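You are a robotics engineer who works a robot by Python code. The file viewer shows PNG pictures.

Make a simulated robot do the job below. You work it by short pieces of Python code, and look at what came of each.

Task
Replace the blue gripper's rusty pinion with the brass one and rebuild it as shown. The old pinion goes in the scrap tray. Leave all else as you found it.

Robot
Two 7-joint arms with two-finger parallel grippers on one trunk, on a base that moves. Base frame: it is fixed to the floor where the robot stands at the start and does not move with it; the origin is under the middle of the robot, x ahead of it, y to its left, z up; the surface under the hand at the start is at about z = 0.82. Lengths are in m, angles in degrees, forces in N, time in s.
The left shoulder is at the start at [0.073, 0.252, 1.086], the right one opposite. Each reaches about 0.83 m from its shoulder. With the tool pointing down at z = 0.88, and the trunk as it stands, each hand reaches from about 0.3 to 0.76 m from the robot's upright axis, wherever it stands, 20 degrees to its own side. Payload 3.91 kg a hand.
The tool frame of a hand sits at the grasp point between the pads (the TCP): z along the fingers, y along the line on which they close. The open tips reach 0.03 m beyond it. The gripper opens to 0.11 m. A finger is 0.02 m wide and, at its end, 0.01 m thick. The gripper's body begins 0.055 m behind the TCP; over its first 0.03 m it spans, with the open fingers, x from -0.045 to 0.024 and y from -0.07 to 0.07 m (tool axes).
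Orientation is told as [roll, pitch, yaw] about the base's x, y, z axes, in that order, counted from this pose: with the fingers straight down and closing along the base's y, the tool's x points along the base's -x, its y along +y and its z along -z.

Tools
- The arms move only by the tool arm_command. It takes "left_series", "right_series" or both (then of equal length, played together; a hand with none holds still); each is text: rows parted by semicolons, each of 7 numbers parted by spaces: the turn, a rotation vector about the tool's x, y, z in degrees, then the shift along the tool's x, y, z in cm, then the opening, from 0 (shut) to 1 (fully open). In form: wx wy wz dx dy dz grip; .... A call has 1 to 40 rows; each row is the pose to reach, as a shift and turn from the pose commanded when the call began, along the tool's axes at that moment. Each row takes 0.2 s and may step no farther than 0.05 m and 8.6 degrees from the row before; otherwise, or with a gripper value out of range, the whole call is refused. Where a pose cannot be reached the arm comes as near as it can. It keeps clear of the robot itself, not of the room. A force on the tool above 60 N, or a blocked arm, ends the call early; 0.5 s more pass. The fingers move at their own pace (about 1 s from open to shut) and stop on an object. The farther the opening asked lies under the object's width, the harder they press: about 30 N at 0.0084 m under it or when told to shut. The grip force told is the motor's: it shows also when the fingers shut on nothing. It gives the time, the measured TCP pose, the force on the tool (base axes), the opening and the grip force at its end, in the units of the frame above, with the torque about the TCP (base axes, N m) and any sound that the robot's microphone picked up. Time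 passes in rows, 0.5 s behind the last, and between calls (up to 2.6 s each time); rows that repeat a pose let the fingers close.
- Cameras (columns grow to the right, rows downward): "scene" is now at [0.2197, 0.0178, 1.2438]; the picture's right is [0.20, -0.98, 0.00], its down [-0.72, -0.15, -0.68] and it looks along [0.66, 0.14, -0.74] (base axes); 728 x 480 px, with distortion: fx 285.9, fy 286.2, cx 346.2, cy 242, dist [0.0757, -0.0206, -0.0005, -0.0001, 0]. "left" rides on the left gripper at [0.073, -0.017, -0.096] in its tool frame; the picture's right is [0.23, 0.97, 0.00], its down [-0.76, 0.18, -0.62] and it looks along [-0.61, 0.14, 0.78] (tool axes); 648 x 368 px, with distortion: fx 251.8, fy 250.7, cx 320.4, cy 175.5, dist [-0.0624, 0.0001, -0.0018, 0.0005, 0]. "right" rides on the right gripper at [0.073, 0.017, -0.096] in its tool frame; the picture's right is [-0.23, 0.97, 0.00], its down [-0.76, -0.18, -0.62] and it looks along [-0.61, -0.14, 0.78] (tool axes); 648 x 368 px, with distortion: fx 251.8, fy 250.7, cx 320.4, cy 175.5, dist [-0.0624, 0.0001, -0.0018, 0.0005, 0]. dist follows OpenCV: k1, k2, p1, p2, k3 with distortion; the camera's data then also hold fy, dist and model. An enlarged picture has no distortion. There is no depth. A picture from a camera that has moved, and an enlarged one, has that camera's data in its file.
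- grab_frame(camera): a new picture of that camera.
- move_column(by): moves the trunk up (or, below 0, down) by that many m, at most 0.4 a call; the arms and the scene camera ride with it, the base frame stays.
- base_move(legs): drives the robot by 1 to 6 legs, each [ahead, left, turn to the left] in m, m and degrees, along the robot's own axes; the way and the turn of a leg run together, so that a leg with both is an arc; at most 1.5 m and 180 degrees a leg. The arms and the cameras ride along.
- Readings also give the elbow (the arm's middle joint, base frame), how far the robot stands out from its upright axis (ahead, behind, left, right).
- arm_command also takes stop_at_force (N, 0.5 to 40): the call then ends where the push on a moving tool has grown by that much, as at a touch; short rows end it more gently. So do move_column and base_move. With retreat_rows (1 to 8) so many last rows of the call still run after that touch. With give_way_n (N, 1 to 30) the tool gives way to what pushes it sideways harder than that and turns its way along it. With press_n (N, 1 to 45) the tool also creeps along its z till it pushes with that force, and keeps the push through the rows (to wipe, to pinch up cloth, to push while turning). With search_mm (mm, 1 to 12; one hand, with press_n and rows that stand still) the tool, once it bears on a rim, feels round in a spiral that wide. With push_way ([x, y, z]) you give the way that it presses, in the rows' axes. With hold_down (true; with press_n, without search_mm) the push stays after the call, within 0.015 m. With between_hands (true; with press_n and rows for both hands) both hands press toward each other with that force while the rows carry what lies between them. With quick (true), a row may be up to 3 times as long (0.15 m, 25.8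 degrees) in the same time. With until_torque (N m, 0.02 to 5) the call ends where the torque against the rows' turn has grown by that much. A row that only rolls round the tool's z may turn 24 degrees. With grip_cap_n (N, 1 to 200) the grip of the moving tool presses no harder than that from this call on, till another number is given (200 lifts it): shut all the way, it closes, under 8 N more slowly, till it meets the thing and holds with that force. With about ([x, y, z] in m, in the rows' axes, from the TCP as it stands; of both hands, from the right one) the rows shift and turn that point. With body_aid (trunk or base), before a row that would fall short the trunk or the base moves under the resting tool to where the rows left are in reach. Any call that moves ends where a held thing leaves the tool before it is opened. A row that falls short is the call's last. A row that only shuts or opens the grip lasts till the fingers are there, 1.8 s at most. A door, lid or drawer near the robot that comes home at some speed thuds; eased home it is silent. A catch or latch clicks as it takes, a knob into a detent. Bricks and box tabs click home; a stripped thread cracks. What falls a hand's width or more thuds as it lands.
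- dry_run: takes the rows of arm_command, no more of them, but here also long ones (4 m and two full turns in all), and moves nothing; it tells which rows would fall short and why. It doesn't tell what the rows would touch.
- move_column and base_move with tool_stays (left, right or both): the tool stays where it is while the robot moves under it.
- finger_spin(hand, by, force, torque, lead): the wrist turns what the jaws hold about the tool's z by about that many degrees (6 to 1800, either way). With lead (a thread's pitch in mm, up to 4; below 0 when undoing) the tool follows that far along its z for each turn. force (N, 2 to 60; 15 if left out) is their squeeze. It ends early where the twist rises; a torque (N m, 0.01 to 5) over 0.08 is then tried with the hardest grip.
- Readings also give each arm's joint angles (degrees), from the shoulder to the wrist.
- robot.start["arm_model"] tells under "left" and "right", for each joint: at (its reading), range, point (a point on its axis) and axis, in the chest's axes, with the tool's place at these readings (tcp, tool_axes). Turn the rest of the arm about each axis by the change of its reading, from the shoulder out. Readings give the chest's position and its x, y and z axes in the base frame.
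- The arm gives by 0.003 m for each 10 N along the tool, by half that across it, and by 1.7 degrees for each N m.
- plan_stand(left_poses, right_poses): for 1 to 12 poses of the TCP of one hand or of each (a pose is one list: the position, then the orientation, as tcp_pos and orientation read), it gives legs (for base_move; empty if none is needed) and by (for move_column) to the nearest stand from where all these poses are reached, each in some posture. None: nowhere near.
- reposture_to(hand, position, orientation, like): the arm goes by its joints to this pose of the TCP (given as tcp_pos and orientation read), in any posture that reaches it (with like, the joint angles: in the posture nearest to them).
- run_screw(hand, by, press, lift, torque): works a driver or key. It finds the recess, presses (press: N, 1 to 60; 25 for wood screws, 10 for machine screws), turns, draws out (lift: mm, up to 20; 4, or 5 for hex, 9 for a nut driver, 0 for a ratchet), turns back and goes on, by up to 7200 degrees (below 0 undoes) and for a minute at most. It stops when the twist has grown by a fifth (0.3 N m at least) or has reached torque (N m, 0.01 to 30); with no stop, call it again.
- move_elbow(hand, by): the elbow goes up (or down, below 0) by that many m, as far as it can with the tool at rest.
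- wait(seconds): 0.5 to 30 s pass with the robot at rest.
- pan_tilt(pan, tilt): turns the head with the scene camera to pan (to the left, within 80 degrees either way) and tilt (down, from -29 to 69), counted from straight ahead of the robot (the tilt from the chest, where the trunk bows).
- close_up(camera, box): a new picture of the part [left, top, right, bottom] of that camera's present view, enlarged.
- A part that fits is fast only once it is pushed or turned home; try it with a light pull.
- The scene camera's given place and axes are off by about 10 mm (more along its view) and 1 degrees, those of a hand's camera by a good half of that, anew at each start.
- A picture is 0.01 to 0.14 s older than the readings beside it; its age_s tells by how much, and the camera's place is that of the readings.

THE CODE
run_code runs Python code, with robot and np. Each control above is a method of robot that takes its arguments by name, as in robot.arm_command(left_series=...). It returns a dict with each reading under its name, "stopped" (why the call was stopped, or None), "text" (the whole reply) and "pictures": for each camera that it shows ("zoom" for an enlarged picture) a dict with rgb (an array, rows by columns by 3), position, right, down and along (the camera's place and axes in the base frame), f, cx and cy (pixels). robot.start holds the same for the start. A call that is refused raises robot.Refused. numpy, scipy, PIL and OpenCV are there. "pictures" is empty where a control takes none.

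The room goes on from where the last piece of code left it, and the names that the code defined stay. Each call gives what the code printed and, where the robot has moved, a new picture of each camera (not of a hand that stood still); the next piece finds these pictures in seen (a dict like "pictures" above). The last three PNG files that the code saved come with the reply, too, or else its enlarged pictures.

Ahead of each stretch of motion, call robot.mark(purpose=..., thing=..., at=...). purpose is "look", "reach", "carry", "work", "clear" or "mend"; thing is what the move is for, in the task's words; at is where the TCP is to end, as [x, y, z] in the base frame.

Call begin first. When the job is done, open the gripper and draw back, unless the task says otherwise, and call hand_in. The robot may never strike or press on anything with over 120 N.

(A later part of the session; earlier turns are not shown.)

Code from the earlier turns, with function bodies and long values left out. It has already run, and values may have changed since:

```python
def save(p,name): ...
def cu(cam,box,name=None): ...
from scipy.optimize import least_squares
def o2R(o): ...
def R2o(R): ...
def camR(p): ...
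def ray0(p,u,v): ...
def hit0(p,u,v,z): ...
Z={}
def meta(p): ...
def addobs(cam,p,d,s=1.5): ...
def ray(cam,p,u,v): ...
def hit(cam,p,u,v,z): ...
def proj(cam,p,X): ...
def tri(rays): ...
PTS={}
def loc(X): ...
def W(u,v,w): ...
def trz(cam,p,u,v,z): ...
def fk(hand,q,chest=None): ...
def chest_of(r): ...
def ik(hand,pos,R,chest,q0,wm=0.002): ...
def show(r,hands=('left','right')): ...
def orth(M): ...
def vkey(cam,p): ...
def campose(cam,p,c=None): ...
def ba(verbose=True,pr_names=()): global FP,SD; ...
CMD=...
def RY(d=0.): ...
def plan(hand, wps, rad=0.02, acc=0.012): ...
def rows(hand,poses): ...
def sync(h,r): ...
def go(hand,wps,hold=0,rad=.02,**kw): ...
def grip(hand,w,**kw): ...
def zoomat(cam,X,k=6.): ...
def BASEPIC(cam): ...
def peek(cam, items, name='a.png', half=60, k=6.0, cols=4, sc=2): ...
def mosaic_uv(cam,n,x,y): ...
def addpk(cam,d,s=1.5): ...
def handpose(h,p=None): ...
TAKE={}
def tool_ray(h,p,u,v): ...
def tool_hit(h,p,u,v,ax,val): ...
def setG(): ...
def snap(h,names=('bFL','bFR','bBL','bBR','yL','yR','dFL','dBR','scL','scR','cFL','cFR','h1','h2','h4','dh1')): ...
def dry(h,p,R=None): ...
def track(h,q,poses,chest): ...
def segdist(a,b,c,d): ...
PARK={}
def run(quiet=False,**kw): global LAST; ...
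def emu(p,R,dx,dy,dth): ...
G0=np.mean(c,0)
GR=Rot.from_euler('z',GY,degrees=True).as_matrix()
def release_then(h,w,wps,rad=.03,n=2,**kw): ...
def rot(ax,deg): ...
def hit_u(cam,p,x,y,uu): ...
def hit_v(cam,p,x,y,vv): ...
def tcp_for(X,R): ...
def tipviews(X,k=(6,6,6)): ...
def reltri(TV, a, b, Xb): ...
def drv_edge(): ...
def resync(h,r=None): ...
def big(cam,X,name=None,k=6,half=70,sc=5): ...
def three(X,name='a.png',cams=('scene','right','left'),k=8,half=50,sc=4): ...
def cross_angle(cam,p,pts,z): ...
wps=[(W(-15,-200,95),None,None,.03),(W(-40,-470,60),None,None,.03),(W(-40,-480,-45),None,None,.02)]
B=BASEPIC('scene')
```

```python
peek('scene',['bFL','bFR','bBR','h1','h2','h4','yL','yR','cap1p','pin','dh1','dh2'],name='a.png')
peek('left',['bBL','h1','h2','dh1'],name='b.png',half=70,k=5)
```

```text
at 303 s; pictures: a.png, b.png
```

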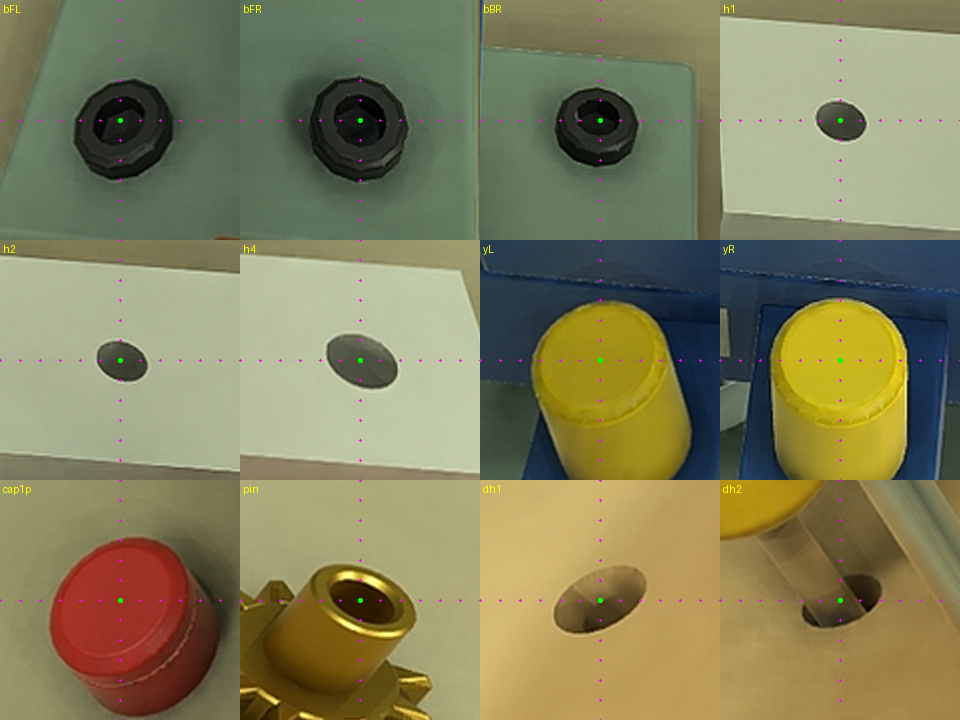

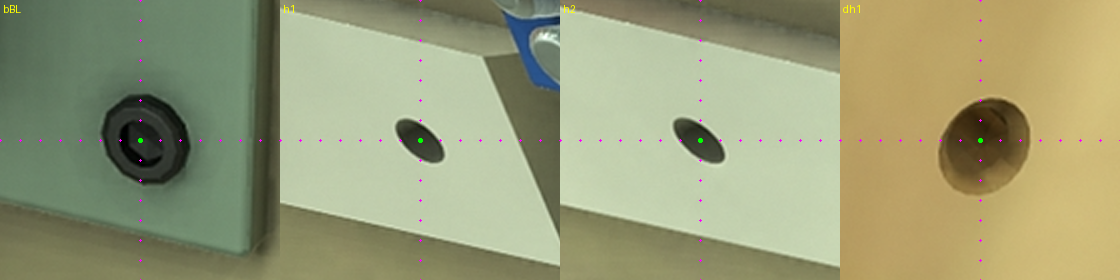

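```python
addpk('scene',dict(bFL=(119,120),bFR=(358,119),bBR=(595,117),h1=(841,121),h2=(122,361),h4=(362,361),yL=(598,357),yR=(838,355),cap1p=(120,601),pin=(364,599),dh1=(600,599)),1.5)
addpk('left',dict(bBL=(141,143),h1=(420,141),h2=(699,141),dh1=(984,147)),2)
addobs('scene',Z['s30'],dict(hL=(141,213),hR=(598,251),dwFL=(109,289),dwBR=(603,156),hoBL=(154,99),hoBR=(629,135),hoFL=(75,342),hoFR=(616,390),rk2L=(271,138)),1.5)
addobs('left',Z['l30'],dict(hL=(545,90),dwBR=(60,83),hoBL=(583,250),rk2L=(458,186)),1.5)
ba(pr_names=['hL','dwBR','hoBL','rk2L','pin','dh1','cap1p'])
cc=np.mean([PTS[n] for n in ['cFL','cFR','cBR','cBL']],0); c0=loc(cc); print('centre',c0)
s=Z['s31']
for n,uv in [('hub top',(445,351)),('ring top',(450,400)),('shaft top',(447,385))]: print(n,hit_u('scene',s,*uv,c0[0]))
zt=hit_u('scene',s,445,351,c0[0])[2]; zr=hit_u('scene',s,450,400,c0[0])[2]
for n,uv,z in [('hubL',(358,346),zt),('hubR',(532,356),zt),('boreL',(390,350),zt),('boreR',(503,358),zt),('ringL',(300,395),zr),('ringR',(600,408),zr),('ringinL',(351,400),zr),('ringinR',(547,402),zr)]: print(n,loc(hit('scene',s,*uv,G0[2]+z/1000)).round(1))
print('ring bottom',hit_u('scene',s,450,578,c0[0]-12.5),'ring top front',hit_u('scene',s,450,520,c0[0]-12.5))
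zk=loc(PTS['rk2L'])[2]
for uv in [(76,236),(108,93),(880,678),(160,620),(205,573),(300,583),(395,590),(492,600),(590,608),(687,615),(783,625),(163,300),(255,305),(622,335),(715,343),(812,350)]: print(uv,loc(hit('scene',s,*uv,G0[2]+zk/1000)).round(1))
for uv in [(461,69),(242,198)]: print('post',hit_u('scene',Z['s30'],*uv,c0[0]+(25 if uv[0]>300 else -25)))
for uv in [(133,319),(563,354),(201,103),(578,132)]: print('cavity',loc(hit('scene',Z['s30'],*uv,PTS['hL'][2])).round(1))
```

```text
rms 0.4967140614076413 finger [ 0.1  0.1  0.4  0.6  0.2  0.1  0.   0.3  0.2 -0.1  0.5 -0.1 -0.8  0.2 -1.  -0.1 -0.5  0.4  0.8 -0.2 -0.6  0.5  0.8 -0.1 -0.8  0.2  0.1  0.1] [ 9.7636  0.1611 30.2431]
scene [ 1.61  1.69 -5.13] [ 0.03 -0.69  0.47] sd [0.9 1.2 1.1] [0.14 0.11 0.09]
left [-0.91  0.45 -4.52] [-0.19  0.09  0.07] sd [0.3 0.6 1. ] [0.13 0.1  0.09]
right [-1.61  1.03 -6.44] [-0.01 -0.15 -0.34] sd [0.4 0.6 1. ] [0.14 0.11 0.09]
  bad scene j1tFR 284 205 [-5.9345 -1.3999]
hL [0.5717 0.2291 0.9003] [-0.7 67.3 -8.1] [0.6 0.5 1.3]
dwBR [0.6325 0.1044 0.9069] [ 28.7 -68.4  -1.5] [0.7 0.6 1.3]
hoBL [0.6125 0.2466 0.9003] [43.1 74.6 -8.1] [0.7 0.5 1.4]
rk2L [0.6125 0.2061 0.897 ] [ 33.5  35.2 -11.4] [0.7 0.5 1.4]
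pin [ 0.8128 -0.1968  0.8413] [ 132.2 -403.8  -67.1] [1.3 1.1 1.5]
dh1 [0.516  0.4546 0.885 ] [ -1.1 299.6 -23.3] [0.6 0.9 1.4]
cap1p [0.4608 0.2456 0.8301] [-104.5  109.7  -78.3] [0.5 0.5 1.3]
centre [-0.7294 -0.6863  0.2861]
hub top [-0.7 -0.8  3. ]
ring top [-0.7 -0.8 -3.9]
shaft top [-0.7 -0.7 -1.8]
hubL [-0.9  6.2  3. ]
hubR [-0.6 -7.9  3. ]
boreL [-1.1  3.6  3. ]
boreR [-1.  -5.6  3. ]
ringL [-1.4 11.5 -3.9]
ringR [ -0.3 -13.   -3.9]
ringinL [-1.5  7.3 -3.9]
ringinR [-0.1 -8.6 -3.9]
ring bottom [-13.2  -2.3 -10.6] ring top front [-13.2  -2.8  -2.2]
(76, 236) [ 18.   35.  -11.4]
(108, 93) [ 33.5  35.4 -11.4]
(880, 678) [-18.7 -37.6 -11.4]
(160, 620) [-18.9  20.5 -11.4]
(205, 573) [-14.2  17.7 -11.4]
(300, 583) [-14.4   9.9 -11.4]
(395, 590) [-14.3   2.1 -11.4]
(492, 600) [-14.5  -5.8 -11.4]
(590, 608) [-14.5 -13.8 -11.4]
(687, 615) [-14.4 -21.6 -11.4]
(783, 625) [-14.5 -29.4 -11.4]
(163, 300) [ 12.1  26.3 -11.4]
(255, 305) [ 12.4  18.4 -11.4]
(622, 335) [ 12.3 -12.8 -11.4]
(715, 343) [ 12.2 -20.7 -11.4]
(812, 350) [ 12.3 -28.8 -11.4]
post [ 24.3 -26.7  38.9]
post [-25.7  24.7  39.8]
cavity [-36.2  60.   -8.1]
cavity [-35.3 -60.6  -8.1]
cavity [42.8 59.3 -8.1]
cavity [ 42.4 -60.4  -8.1]
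at 303 s; pictures: none, as the robot has not moved
```

```python
robot.mark(purpose='reach',thing='spacer ring',at=list(W(0.5,-0.5,23.5)))
p,R,g=CMD['right']; p2=p-[0,0,.0006]; p00=p.copy()
CMD['right']=[p2,R,.1/.11]; ps=plan('right',[(W(-40,-480,10),None,None,.025),(W(-20,-300,85),RY(-45),.06,.04),(W(0.5,-60,92),RY(),.04,.04),(W(0.5,-0.5,80),RY(),.038,.02)],.04); CMD['right']=[p00,R,g]
r=run(right=[(p2,R,g),(p2,R,.1/.11),(p2,R,.1/.11)]+ps)
Z['r33']=big('right',W(-.7,-.7,-8),'a.png',k=4,half=150,sc=3)
PTS['hR']=hit('scene',Z['s30'],598,251,PTS['hL'][2]); PTS['dwFL']=hit('scene',Z['s30'],109,289,PTS['dwBR'][2]); PTS['hoFL']=hit('scene',Z['s30'],75,342,PTS['hL'][2]); PTS['hoFR']=hit('scene',Z['s30'],616,390,PTS['hL'][2]); PTS['hoBR']=hit('scene',Z['s30'],629,135,PTS['hL'][2])
peek('right',['hL','hR','dwFL','dwBR','hoFL','hoFR','hoBL','hoBR','bFL','bFR','h1','h2'],name='b.png',half=70,k=5)
save(zoomat('scene',W(-40,-470,-90),4),'c.png')
```

```text
right n 23 cmd [ 0.5 -0.5 80. ] err [0.6 1.  1. ] [-0.2 -0.  -0.1] F [ 0.2 -0.1  0.1] T [-0.02  0.   -0.03] w 0.038 0.3 elbow [0.583, -0.142, 1.1603]
at 308 s; pictures: scene, right, a.png, b.png, c.png
```

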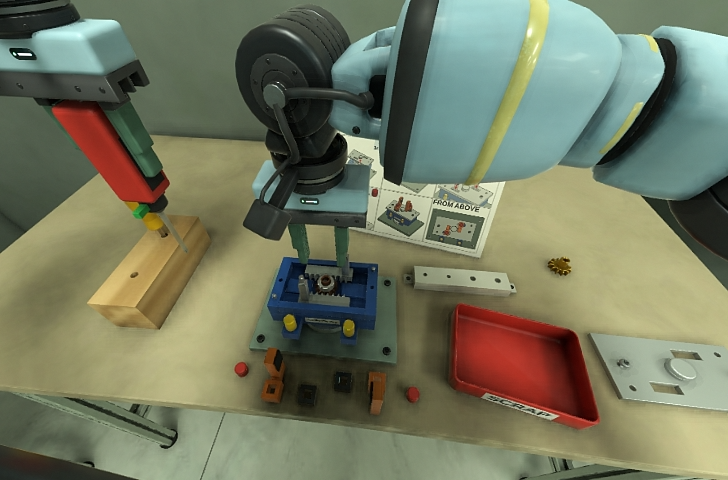

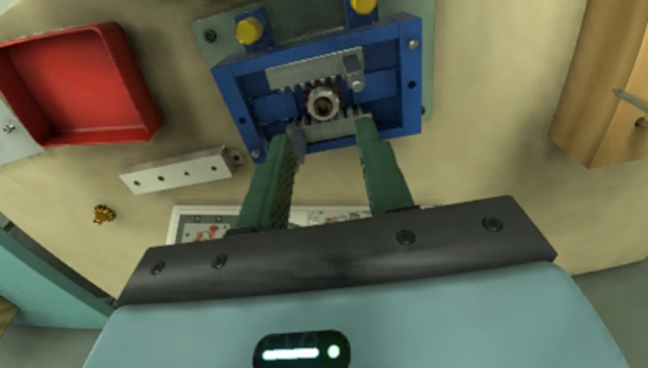

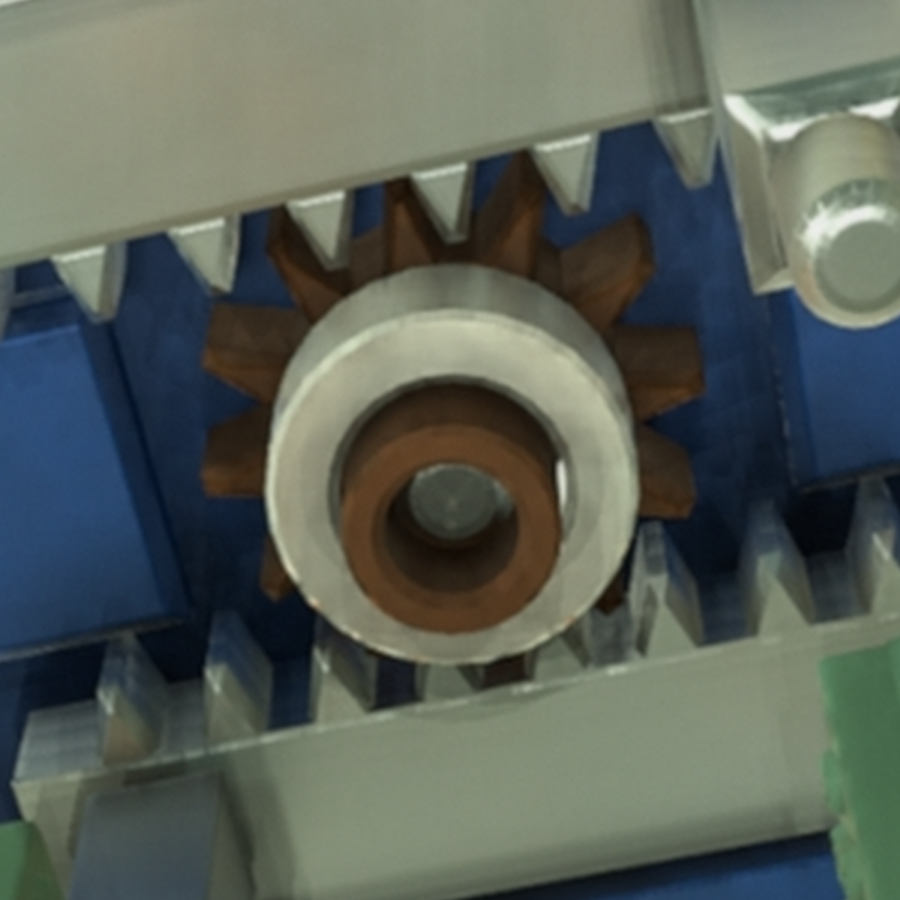

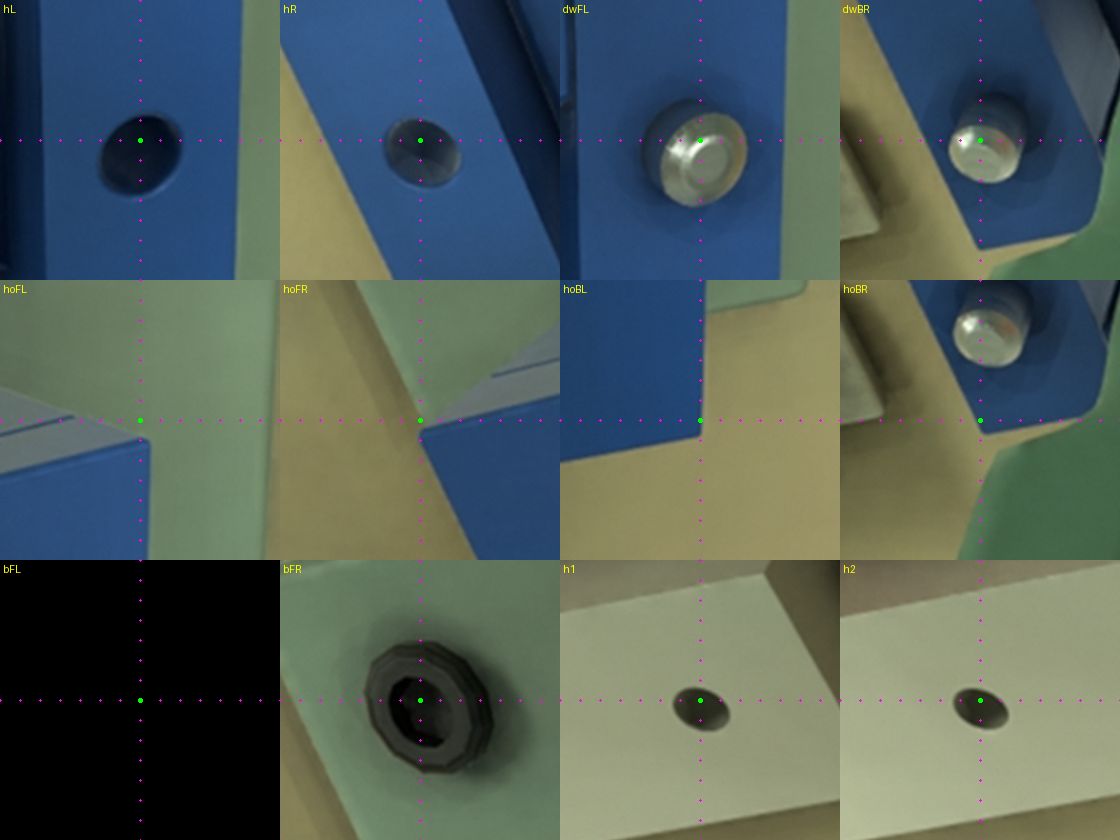

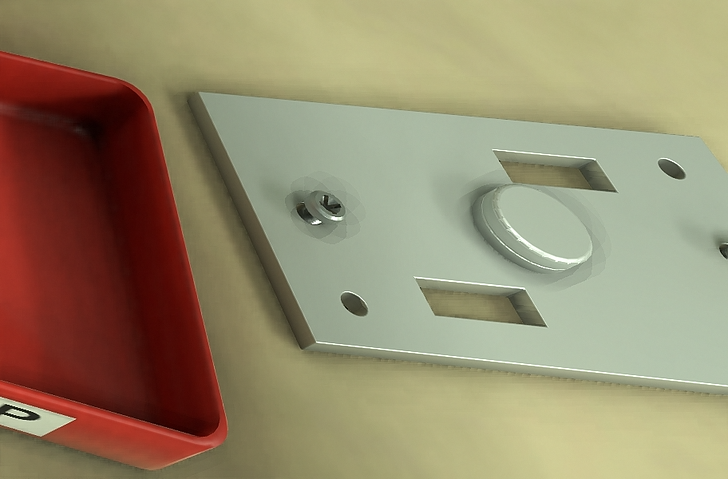

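```python
addpk('right',dict(hL=(141,156),hR=(423,152),dwFL=(708,161),dwBR=(984,160),hoFL=(151,441),hoFR=(418,435),hoBL=(701,436),hoBR=(984,435),bFR=(417,711),h1=(701,709),h2=(980,708)),2)
addobs('scene',Z['s31'],dict(hub=(445,351),ring=(450,400),shaft=(447,388)),4); addobs('right',Z['r33'],dict(hub=(451,527),ring=(453,485),shaft=(452,502)),4)
ba(pr_names=['hL','hR','dwFL','dwBR','hub','ring','shaft']); hp,hR=handpose('right'); print(loc(hp),R2o(hR))
OFFR=CMD['right'][0]-hp; print(OFFR@GR*1000)
C=PTS['ring']+OFFR; C[2]=G0[2]+.0237; print(loc(C))
r=go('right',[(C,None,.036,.015)])
Z['r34']=cu('right',[230,80,410,190],'a.png'); save(zoomat('scene',W(0,0,-8),6),'b.png')
```

```text
rms 0.48979328425571383 finger [ 0.1  0.   0.4  0.5  0.2  0.1 -0.   0.2  0.2 -0.   0.5 -0.  -0.7  0.2 -1.  -0.1 -0.5  0.3  0.8 -0.2 -0.6  0.4  0.8 -0.1 -0.8  0.3  0.2  0.2] [ 9.7692  0.1754 30.2431]
scene [ 1.56  1.58 -5.14] [ 0.04 -0.7   0.46] sd [0.9 1.2 1.1] [0.14 0.11 0.09]
left [-0.94  0.46 -4.62] [-0.2   0.11  0.05] sd [0.3 0.6 1. ] [0.12 0.1  0.09]
right [-1.72  0.93 -6.48] [-0.04 -0.12 -0.33] sd [0.4 0.6 0.9] [0.13 0.11 0.09]
  bad scene j1tFR 284 205 [-5.9356 -1.3921]
hL [0.5719 0.2291 0.9004] [-0.5 67.2 -8. ] [0.5 0.4 1.3]
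hR [0.6039 0.0973 0.9004] [ -0.7 -68.4  -8. ] [0.8 0.5 1.6]
dwFL [0.5429 0.2225 0.9055] [-30.2  67.7  -2.9] [0.7 0.8 2.1]
dwBR [0.6328 0.1046 0.9073] [ 29.1 -68.2  -1.1] [0.7 0.5 1.3]
hub [0.5871 0.1629 0.9124] [-1.4 -0.7  4. ] [0.9 0.4 1.8]
ring [0.5874 0.163  0.9052] [-1.2 -0.6 -3.1] [0.9 0.4 1.8]
shaft [0.5877 0.1631 0.9069] [-0.9 -0.7 -1.5] [0.8 0.4 1.7]
[-0.2322 -0.3733 78.3757] [-0.2403 -0.0744 13.7222]
[ 0.7322 -0.1267  1.6243]
[-0.4415 -0.755  23.7   ]
right n 5 cmd [-0.4 -0.8 23.7] err [-0.7  0.8 -0.1] [-0.2 -0.  -0.1] F [ 0.4 -0.4 -0.3] T [ 0.01 -0.   -0.01] w 0.0364 0.1 elbow [0.5903, -0.145, 1.1334]
at 309 s; pictures: scene, right, a.png, b.png
```

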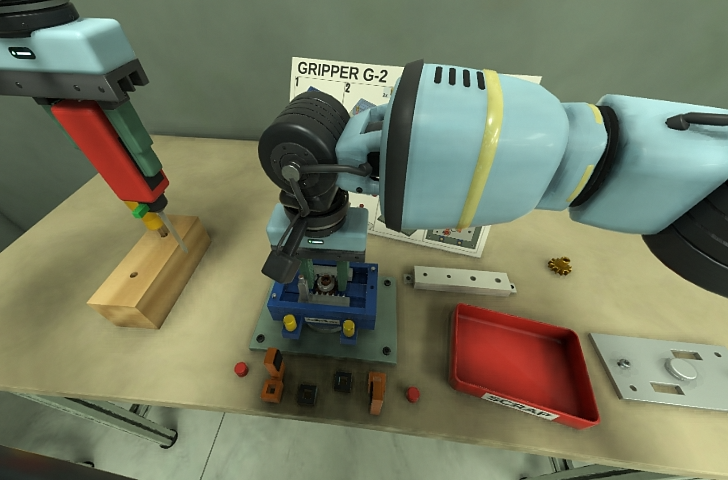

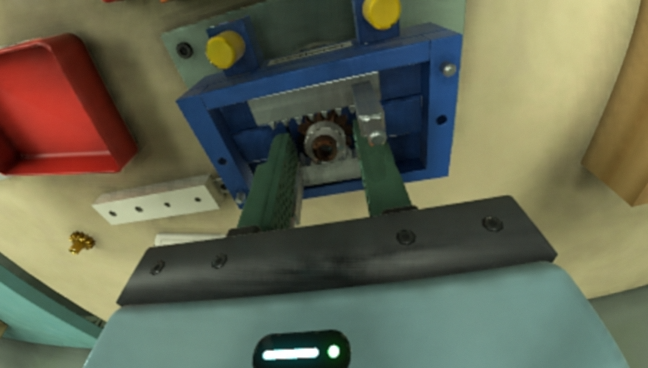

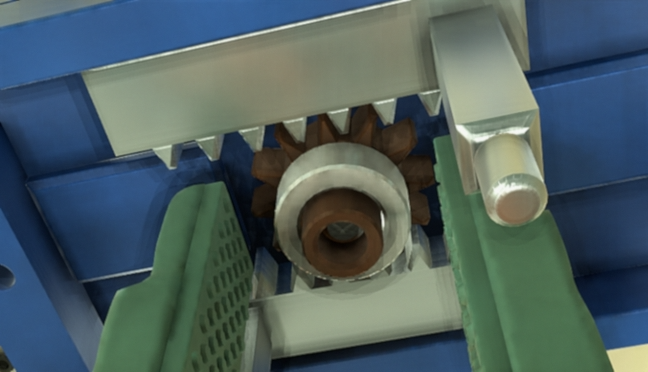

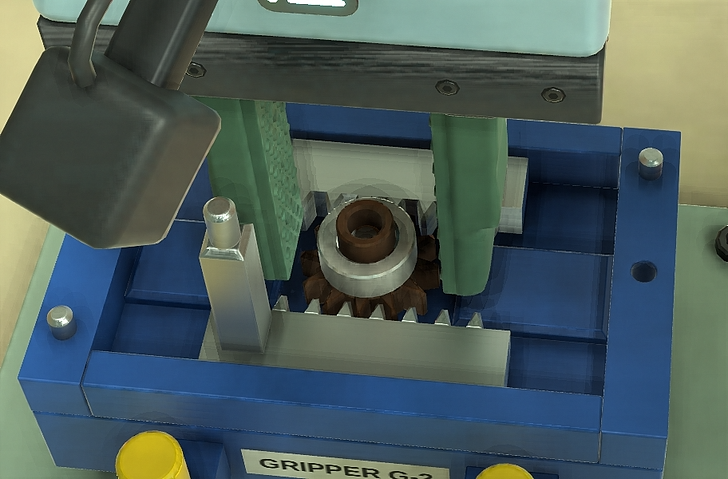

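```python
r=grip('right',0.)
LM=('bFR','bFL','yL','yR','hL','hR','dwFL','dwBR','hoFL','hoFR','h1','h2')
TAKE['ring']=snap('right',LM); save(TAKE['ring']['grip'],'a.png')
robot.mark(purpose='carry',thing='spacer ring',at=list(W(0,-152,-57)))
p=CMD['right'][0].copy()
r=go('right',[(p+[0,0,.008],None,None,.003),(p+[0,0,.032],None,None,.008)])
Z['r35']=cu('right',[230,80,410,190],'b.png'); Z['s35']=big('scene',W(0,0,-8),'c.png',half=150,sc=3)
```

```text
right n 1 cmd [-0.4 -0.8 23.7] err [-0.3  0.8 -0.1] [-0.2 -0.  -0.1] F [ 0.1 -0.2  0.3] T [ 0.   -0.04  0.04] w 0.0227 30.1 elbow [0.5903, -0.145, 1.1334]
right n 6 cmd [-0.4 -0.8 55.7] err [-1.1  0.3  0.6] [-0.2 -0.  -0.1] F [-0.4 -0.4  0.3] T [ 0.    0.   -0.03] w 0.0227 30.4 elbow [0.5876, -0.1441, 1.1471]
at 312 s; pictures: scene, right, a.png, b.png, c.png
```

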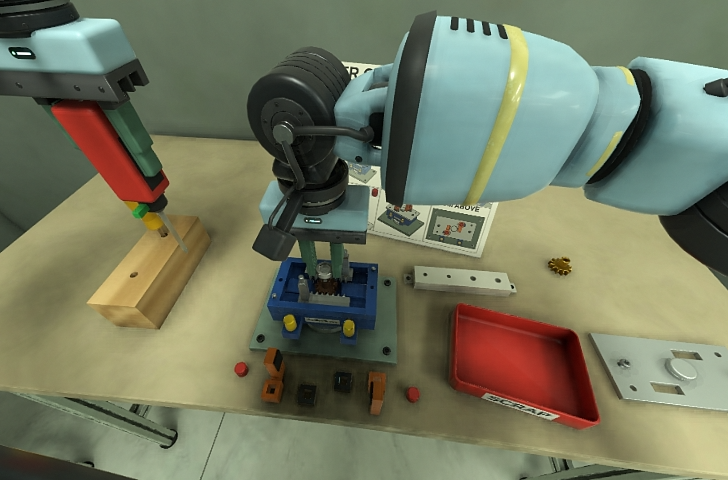

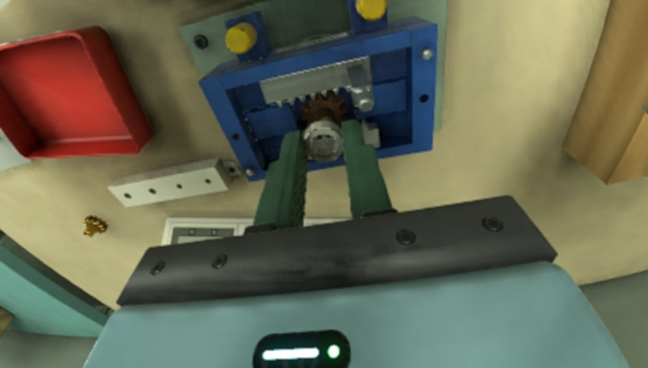

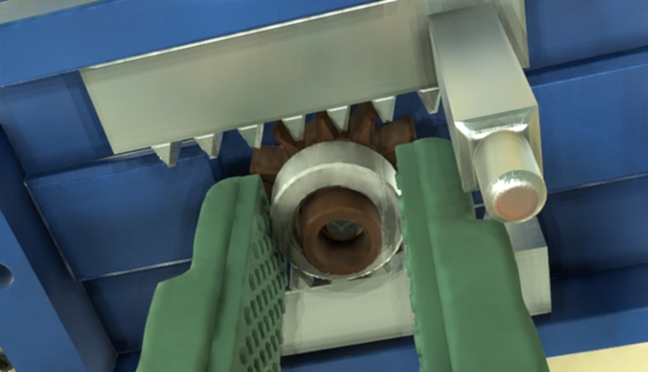

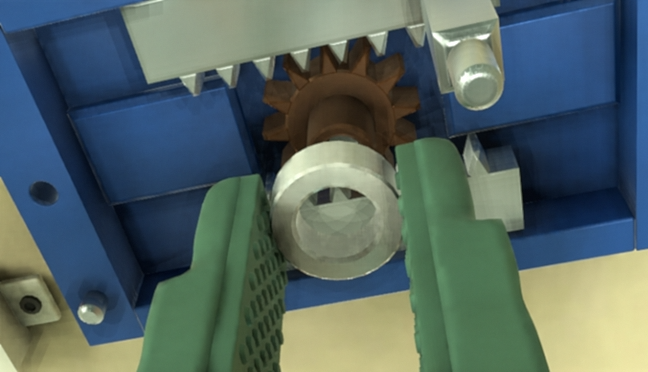

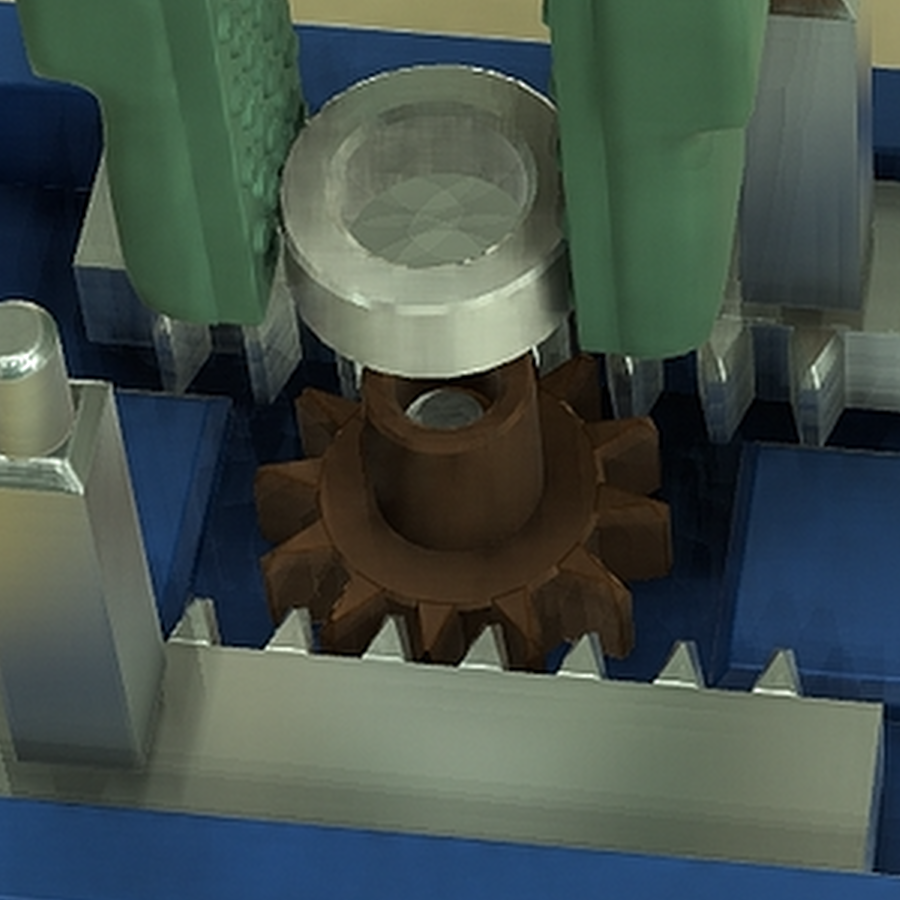

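```python
r=go('right',[(W(0,-152,55),None,None,.03),(W(0,-152,-50),None,None,.025)],rad=.03)
r=go('right',[(W(0,-152,-61),None,None,.002)],stop_at_force=2.0)
PARK['ring']=snap('right',()); save(PARK['ring']['grip'],'a.png')
if r['stopped'] and loc(CMD['right'][0])[2]<-55:
    robot.mark(purpose='reach',thing='rusty pinion',at=list(W(-.3,-.9,25.5)))
    r=release_then('right',.033,[(W(0,-152,58),None,None,.03),(W(-.3,-.9,58),None,.028,.03),(W(-.3,-.9,25.5),None,None,.012)],rad=.02)
    Z['r36']=big('right',W(-.7,-.7,-8),'b.png',k=4,half=150,sc=3); save(zoomat('scene',W(0,-152,-90),4),'c.png')
```

```text
right n 12 cmd [   0. -152.  -50.] err [ 0.3 -0.2  0.7] [-0.2 -0.  -0.1] F [-0.5  0.7  0.8] T [ 0.01 -0.01 -0.01] w 0.0227 30.2 elbow [0.602, -0.2872, 1.094]
right n 6 cmd [   0.  -152.   -57.9] err [-0.4  0.1  0.5] [-0.2 -0.  -0.1] F [0.  0.5 1.5] T [-0.03  0.02  0.02] w 0.0227 29.6 elbow [0.6042, -0.2871, 1.0884]
  >> ["stopped in row 6 (right hand): the force on the tool changed by as much as was asked; the commanded pose now lies on the row's line, as far along as the tool got"]
right n 16 cmd [-0.3 -0.9 25.5] err [-0.9  1.2 -0.1] [ 0.  -0.2 -0.1] F [-0.1  0.6  0.2] T [ 0.03 -0.02 -0.05] w 0.029 0.1 elbow [0.5906, -0.1435, 1.1346]
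at 320 s; pictures: scene, right, a.png, b.png, c.png
```

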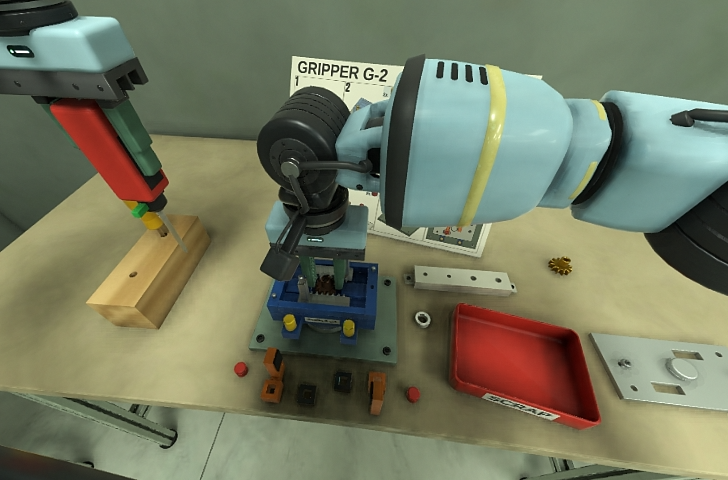

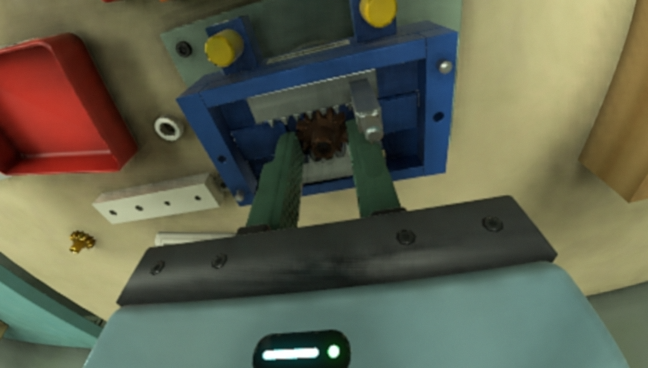

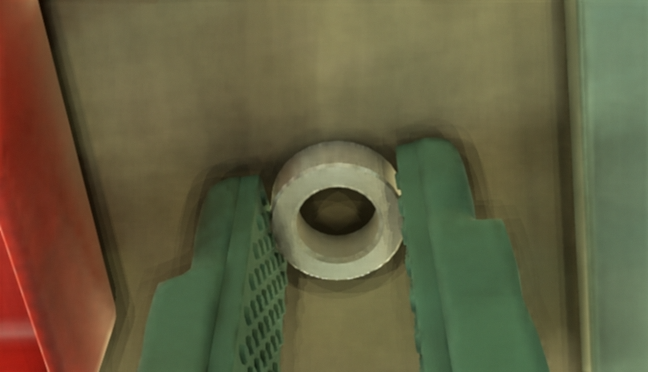

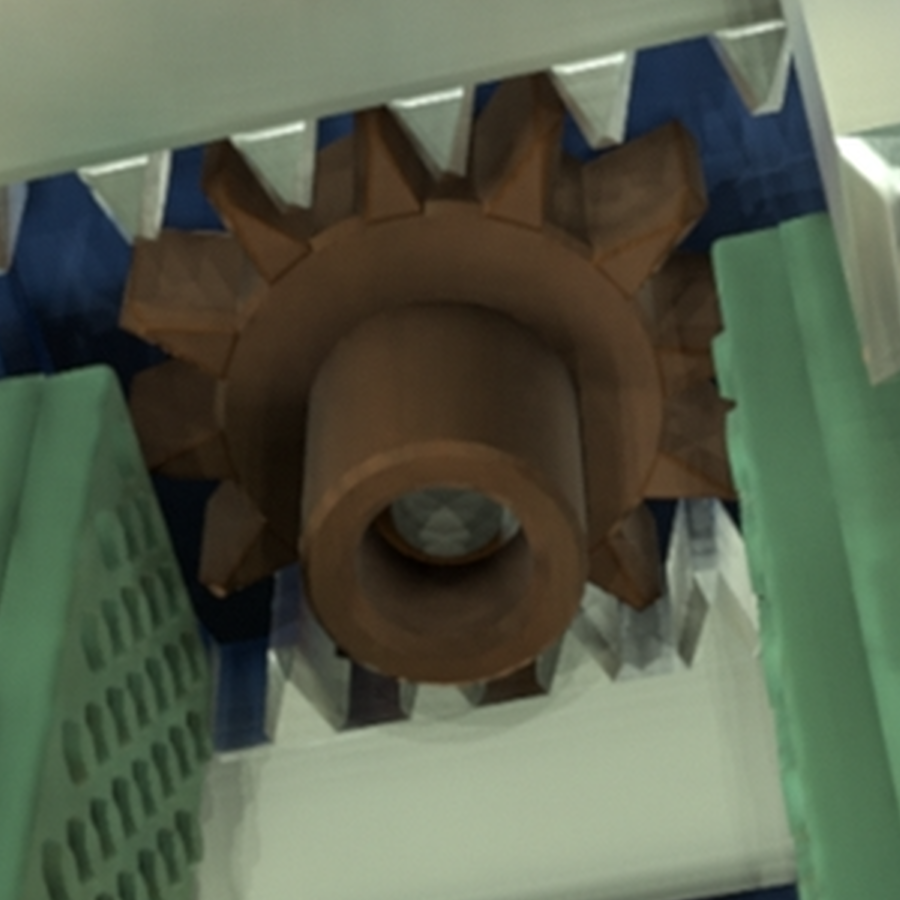

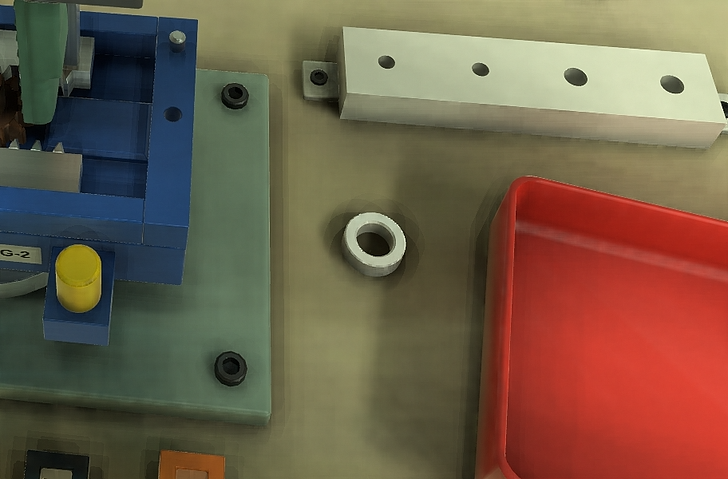

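```python
r=grip('right',0.)
TAKE['pinion']=snap('right',LM)
BOXP=[268,98,376,180]
Z['old_seated']=cu('right',BOXP,'a.png')
robot.mark(purpose='carry',thing='rusty pinion',at=list(W(-50,-275,-42)))
p=CMD['right'][0].copy()
r=go('right',[(p+[0,0,.012],None,None,.003),(p+[0,0,.036],None,None,.005)],stop_at_force=20)
Z['old_up']=cu('right',BOXP,'b.png'); Z['s37']=big('scene',W(0,0,-8),'c.png',half=150,sc=3)
TAKE['pinion_up']=snap('right',LM)
```

```text
right n 1 cmd [-0.3 -0.9 25.5] err [-0.7  1.2 -0.4] [ 0.  -0.2 -0.1] F [ 1.  -0.8 -0.6] T [0.01 0.01 0.  ] w 0.013 30.4 elbow [0.5906, -0.1435, 1.1346]
right n 9 cmd [-0.3 -0.9 61.5] err [-0.7 -0.2  1.3] [ 0.  -0.2 -0.2] F [-0.  -0.1 -0.8] T [-0.    0.03 -0.03] w 0.0129 29.5 elbow [0.586, -0.1461, 1.1498]
at 323 s; pictures: scene, right, a.png, b.png, c.png
```

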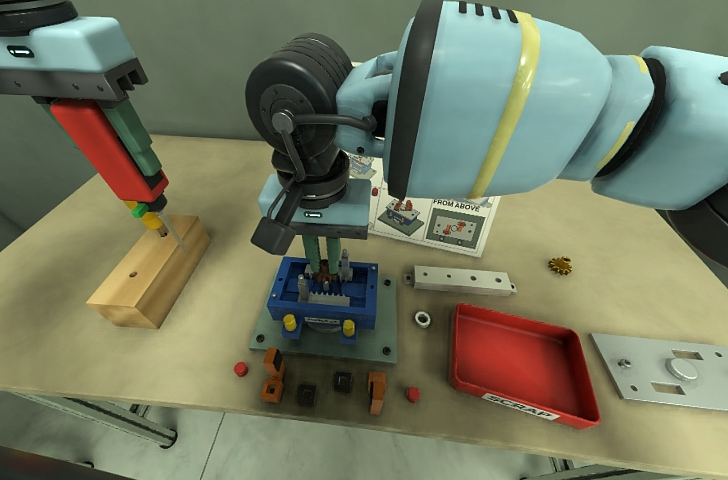

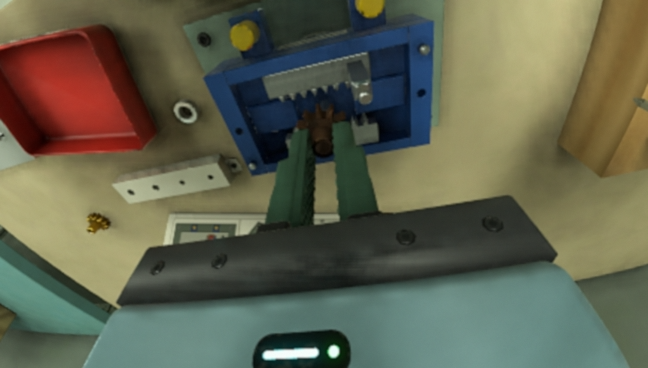

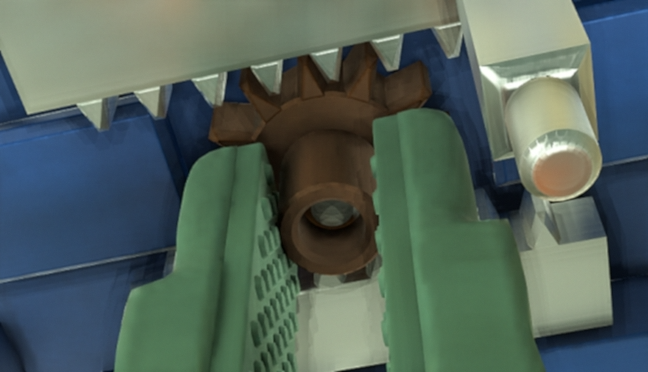

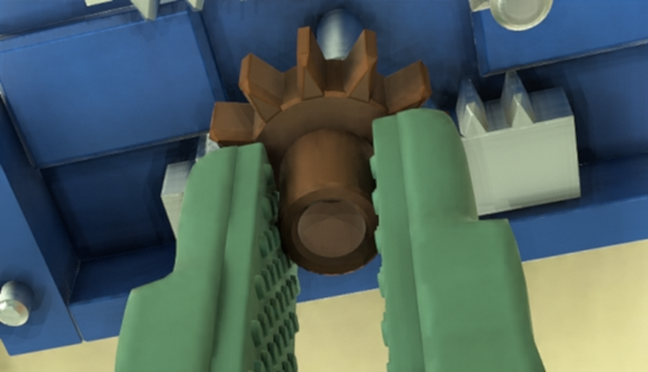

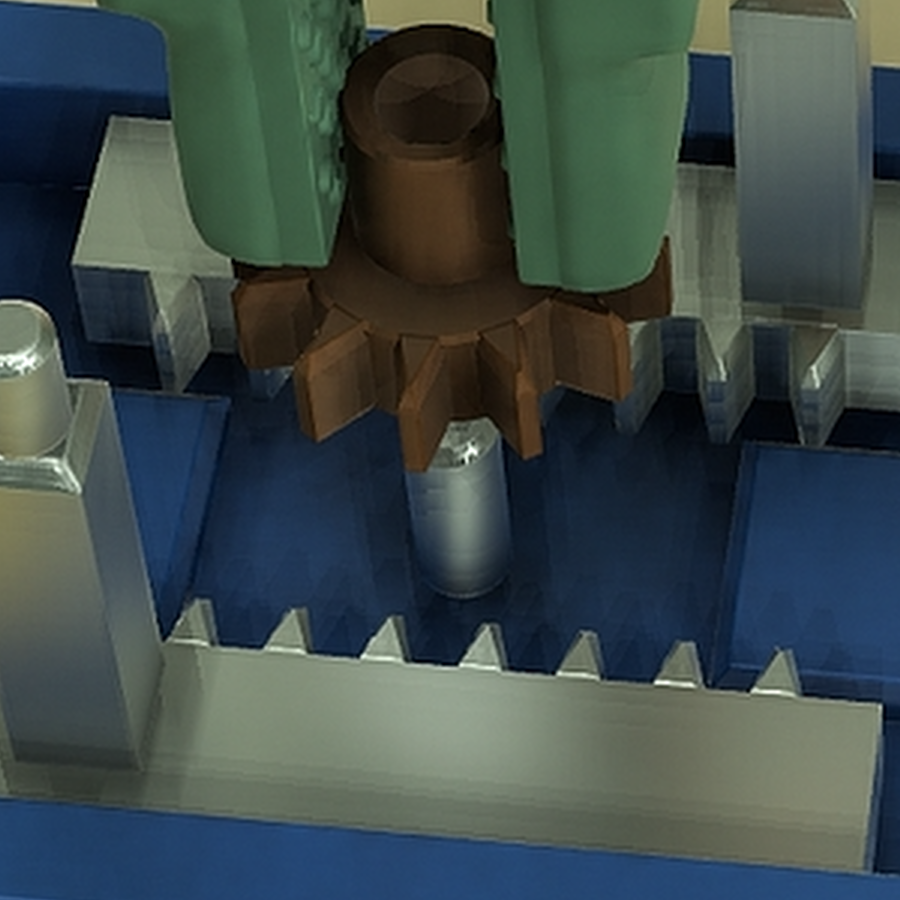

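```python
r=go('right',[(W(-9,-15,62),None,None,.015),(W(-12,-90,62),None,None,.03),(W(-50,-273,40),None,None,.035),(W(-50,-273,-33),None,None,.025)],rad=.03)
r=go('right',[(W(-50,-273,-48),None,None,.002)],stop_at_force=2.0)
Z['old_tray']=cu('right',BOXP,'a.png')
Z['s38']=big('scene',PTS['pin']-[0,0,.012],'c.png',k=6,half=110,sc=3)
```

```text
right n 14 cmd [ -50. -273.  -33.] err [-0.8 -1.1 -0.1] [ 0.  -0.2 -0.1] F [-1.2 -0.2 -0.4] T [-0.01 -0.04  0.02] w 0.0129 30.1 elbow [0.5514, -0.4169, 1.0963]
right n 8 cmd [ -50.  -273.   -39.5] err [ 0.6 -0.2  0.1] [ 0.  -0.2 -0.1] F [-0.8 -0.7  0.2] T [-0.01  0.04  0.01] w 0.0129 29.7 elbow [0.5547, -0.4165, 1.0928]
  >> ["stopped in row 6 (right hand): the force on the tool changed by as much as was asked; the commanded pose now lies on the row's line, as far along as the tool got"]
at 328 s; pictures: scene, right, a.png, c.png
```

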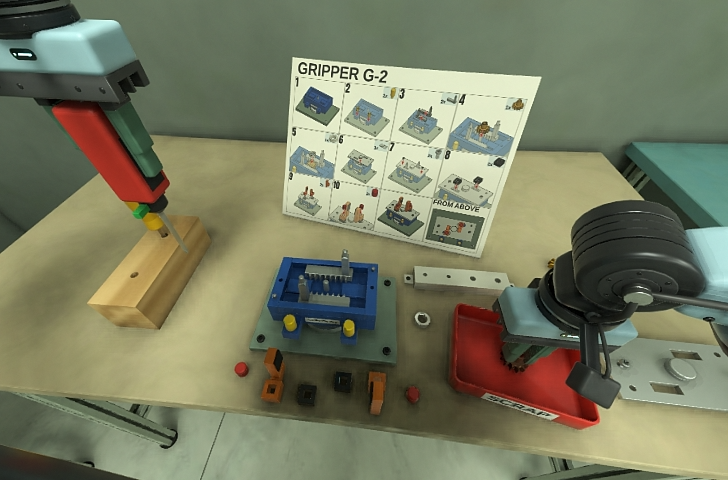

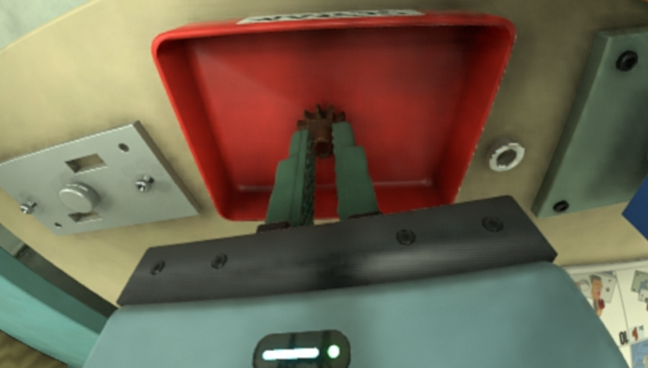

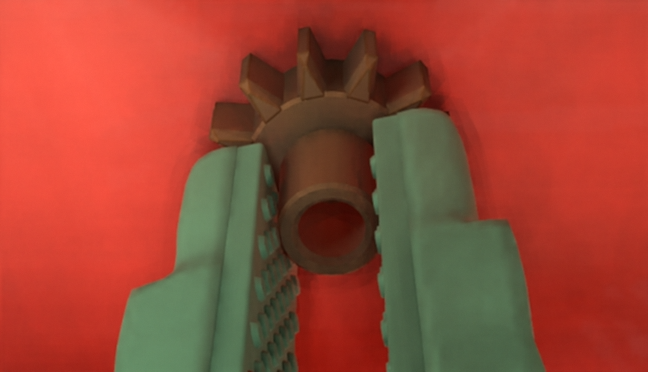

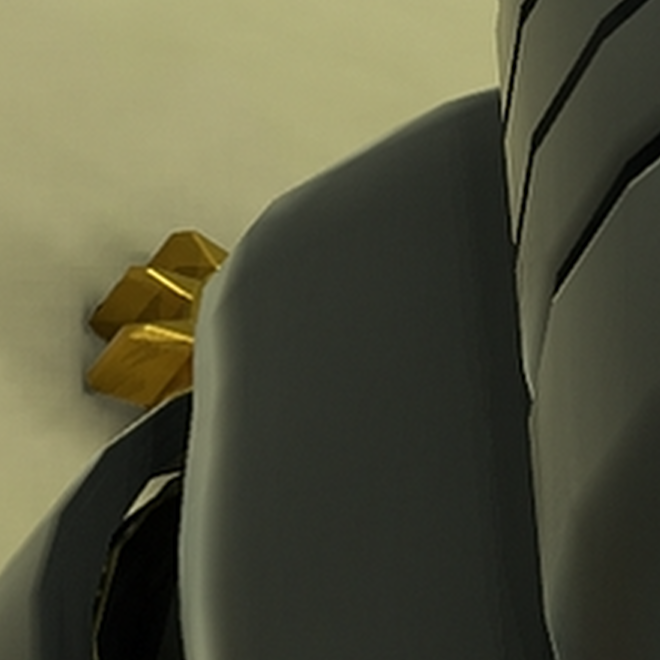

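```python
def phase(P,c=None):
    P=np.array(P)[:,:2]
    if c is None:
        s=least_squares(lambda x:np.linalg.norm(P-x[:2],axis=1)-x[2],list(P.mean(0))+[17]); c=s.x[:2]
    a=np.arctan2(*(P-c).T[::-1]); z=np.exp(12j*a).mean()
    return round(np.degrees(np.angle(z))/12,2),round(abs(z),2),np.round(c,2),np.linalg.norm(P-c,axis=1).round(1),np.degrees(a).round(1)
pb=phase([loc(hit('scene',Z['s32'],u,v,G0[2]-.0835)) for u,v in [(128,330),(183,398),(270,452),(364,480),(450,483),(497,440),(497,378),(135,268),(190,232),(268,226)]]); print('brass',pb)
hub=tool_hit('right',Z['old_up'],331,229,2,.0200); print('hub in tool',hub)
T=[tool_hit('right',Z['old_up'],u,v,2,.037) for u,v in [(211,136),(243,84),(305,58),(373,62),(429,90)]]
print('old (tool)',phase(T,hub[:2]),phase(T))
po=phase([loc(hit('right',Z['r36'],u,v,G0[2]-.0125)) for u,v in [(124,322),(205,190),(366,150),(556,118),(702,200),(215,592),(642,605)]]); print('old (fixture)',po)
print(dry('right',W(132.5,-403.8,-45),RY(-15)))
```

```text
brass (np.float64(-4.96), np.float64(0.98), array([ 133.3 , -404.33]), array([17.6, 16.9, 16.4, 16.5, 17.5, 17. , 17. , 17. , 16.6, 16.8]), array([  86.4,  116. ,  146.3,  175.7, -156.2, -125.9,  -96. ,   55.5,   23.9,   -5.2]))
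hub in tool [ 1.1775  0.0089 20.    ]
old (tool) (np.float64(0.28), np.float64(0.87), array([1.18, 0.01]), array([16.8, 16.5, 15.7, 15.8, 16.9]), array([-63. , -31.9,   0.4,  33. ,  62.8])) (np.float64(0.54), np.float64(0.9), array([-0.98, -0.11]), array([17.8, 18.3, 17.9, 17.7, 18.1]), array([-56.7, -28. ,   0.7,  29.6,  56.9]))
old (fixture) (np.float64(-0.12), np.float64(0.97), array([-0.54, -1.05]), array([17.4, 17.4, 15.2, 17.3, 17.7, 17. , 16.5]), array([-120.4, -149.2, -178. ,  148.6,  119.9,  -60.8,   29.1]))
every row is in reach
at 328 s; pictures: scene
```

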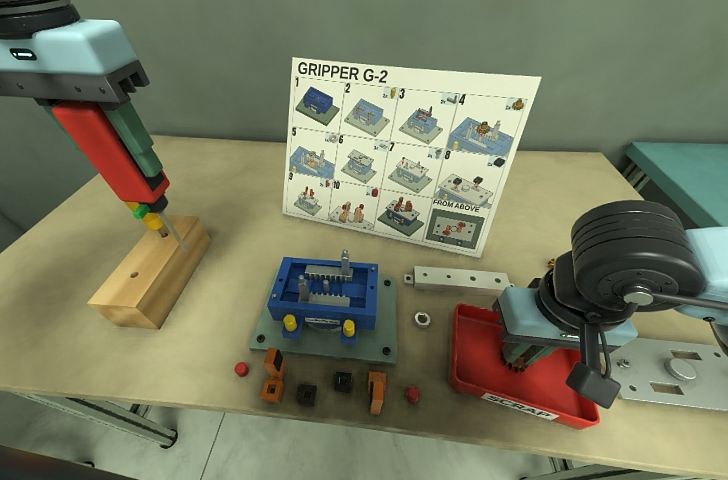

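```python
robot.mark(purpose='reach',thing='brass pinion',at=list(W(133.5,-404,-45.3)))
r=release_then('right',.026,[(W(-50,-273,10),None,None,.025),(W(133.5,-404,10),RY(-5),.028,.035),(W(133.5,-404,-12),None,None,.012)],rad=.025)
Z['r39']=big('right',PTS['pin']-[0,0,.012],'a.png',k=4,half=150,sc=3)
save(zoomat('scene',W(-50,-273,-80),3),'b.png')
```

```text
right n 15 cmd [ 133.5 -404.   -12. ] err [ 0.9  0.2 -0.1] [0.  0.  0.3] F [-1.   0.1  0. ] T [0.01 0.01 0.  ] w 0.0272 0.1 elbow [0.5709, -0.3846, 1.0958]
at 332 s; pictures: scene, right, a.png, b.png
```

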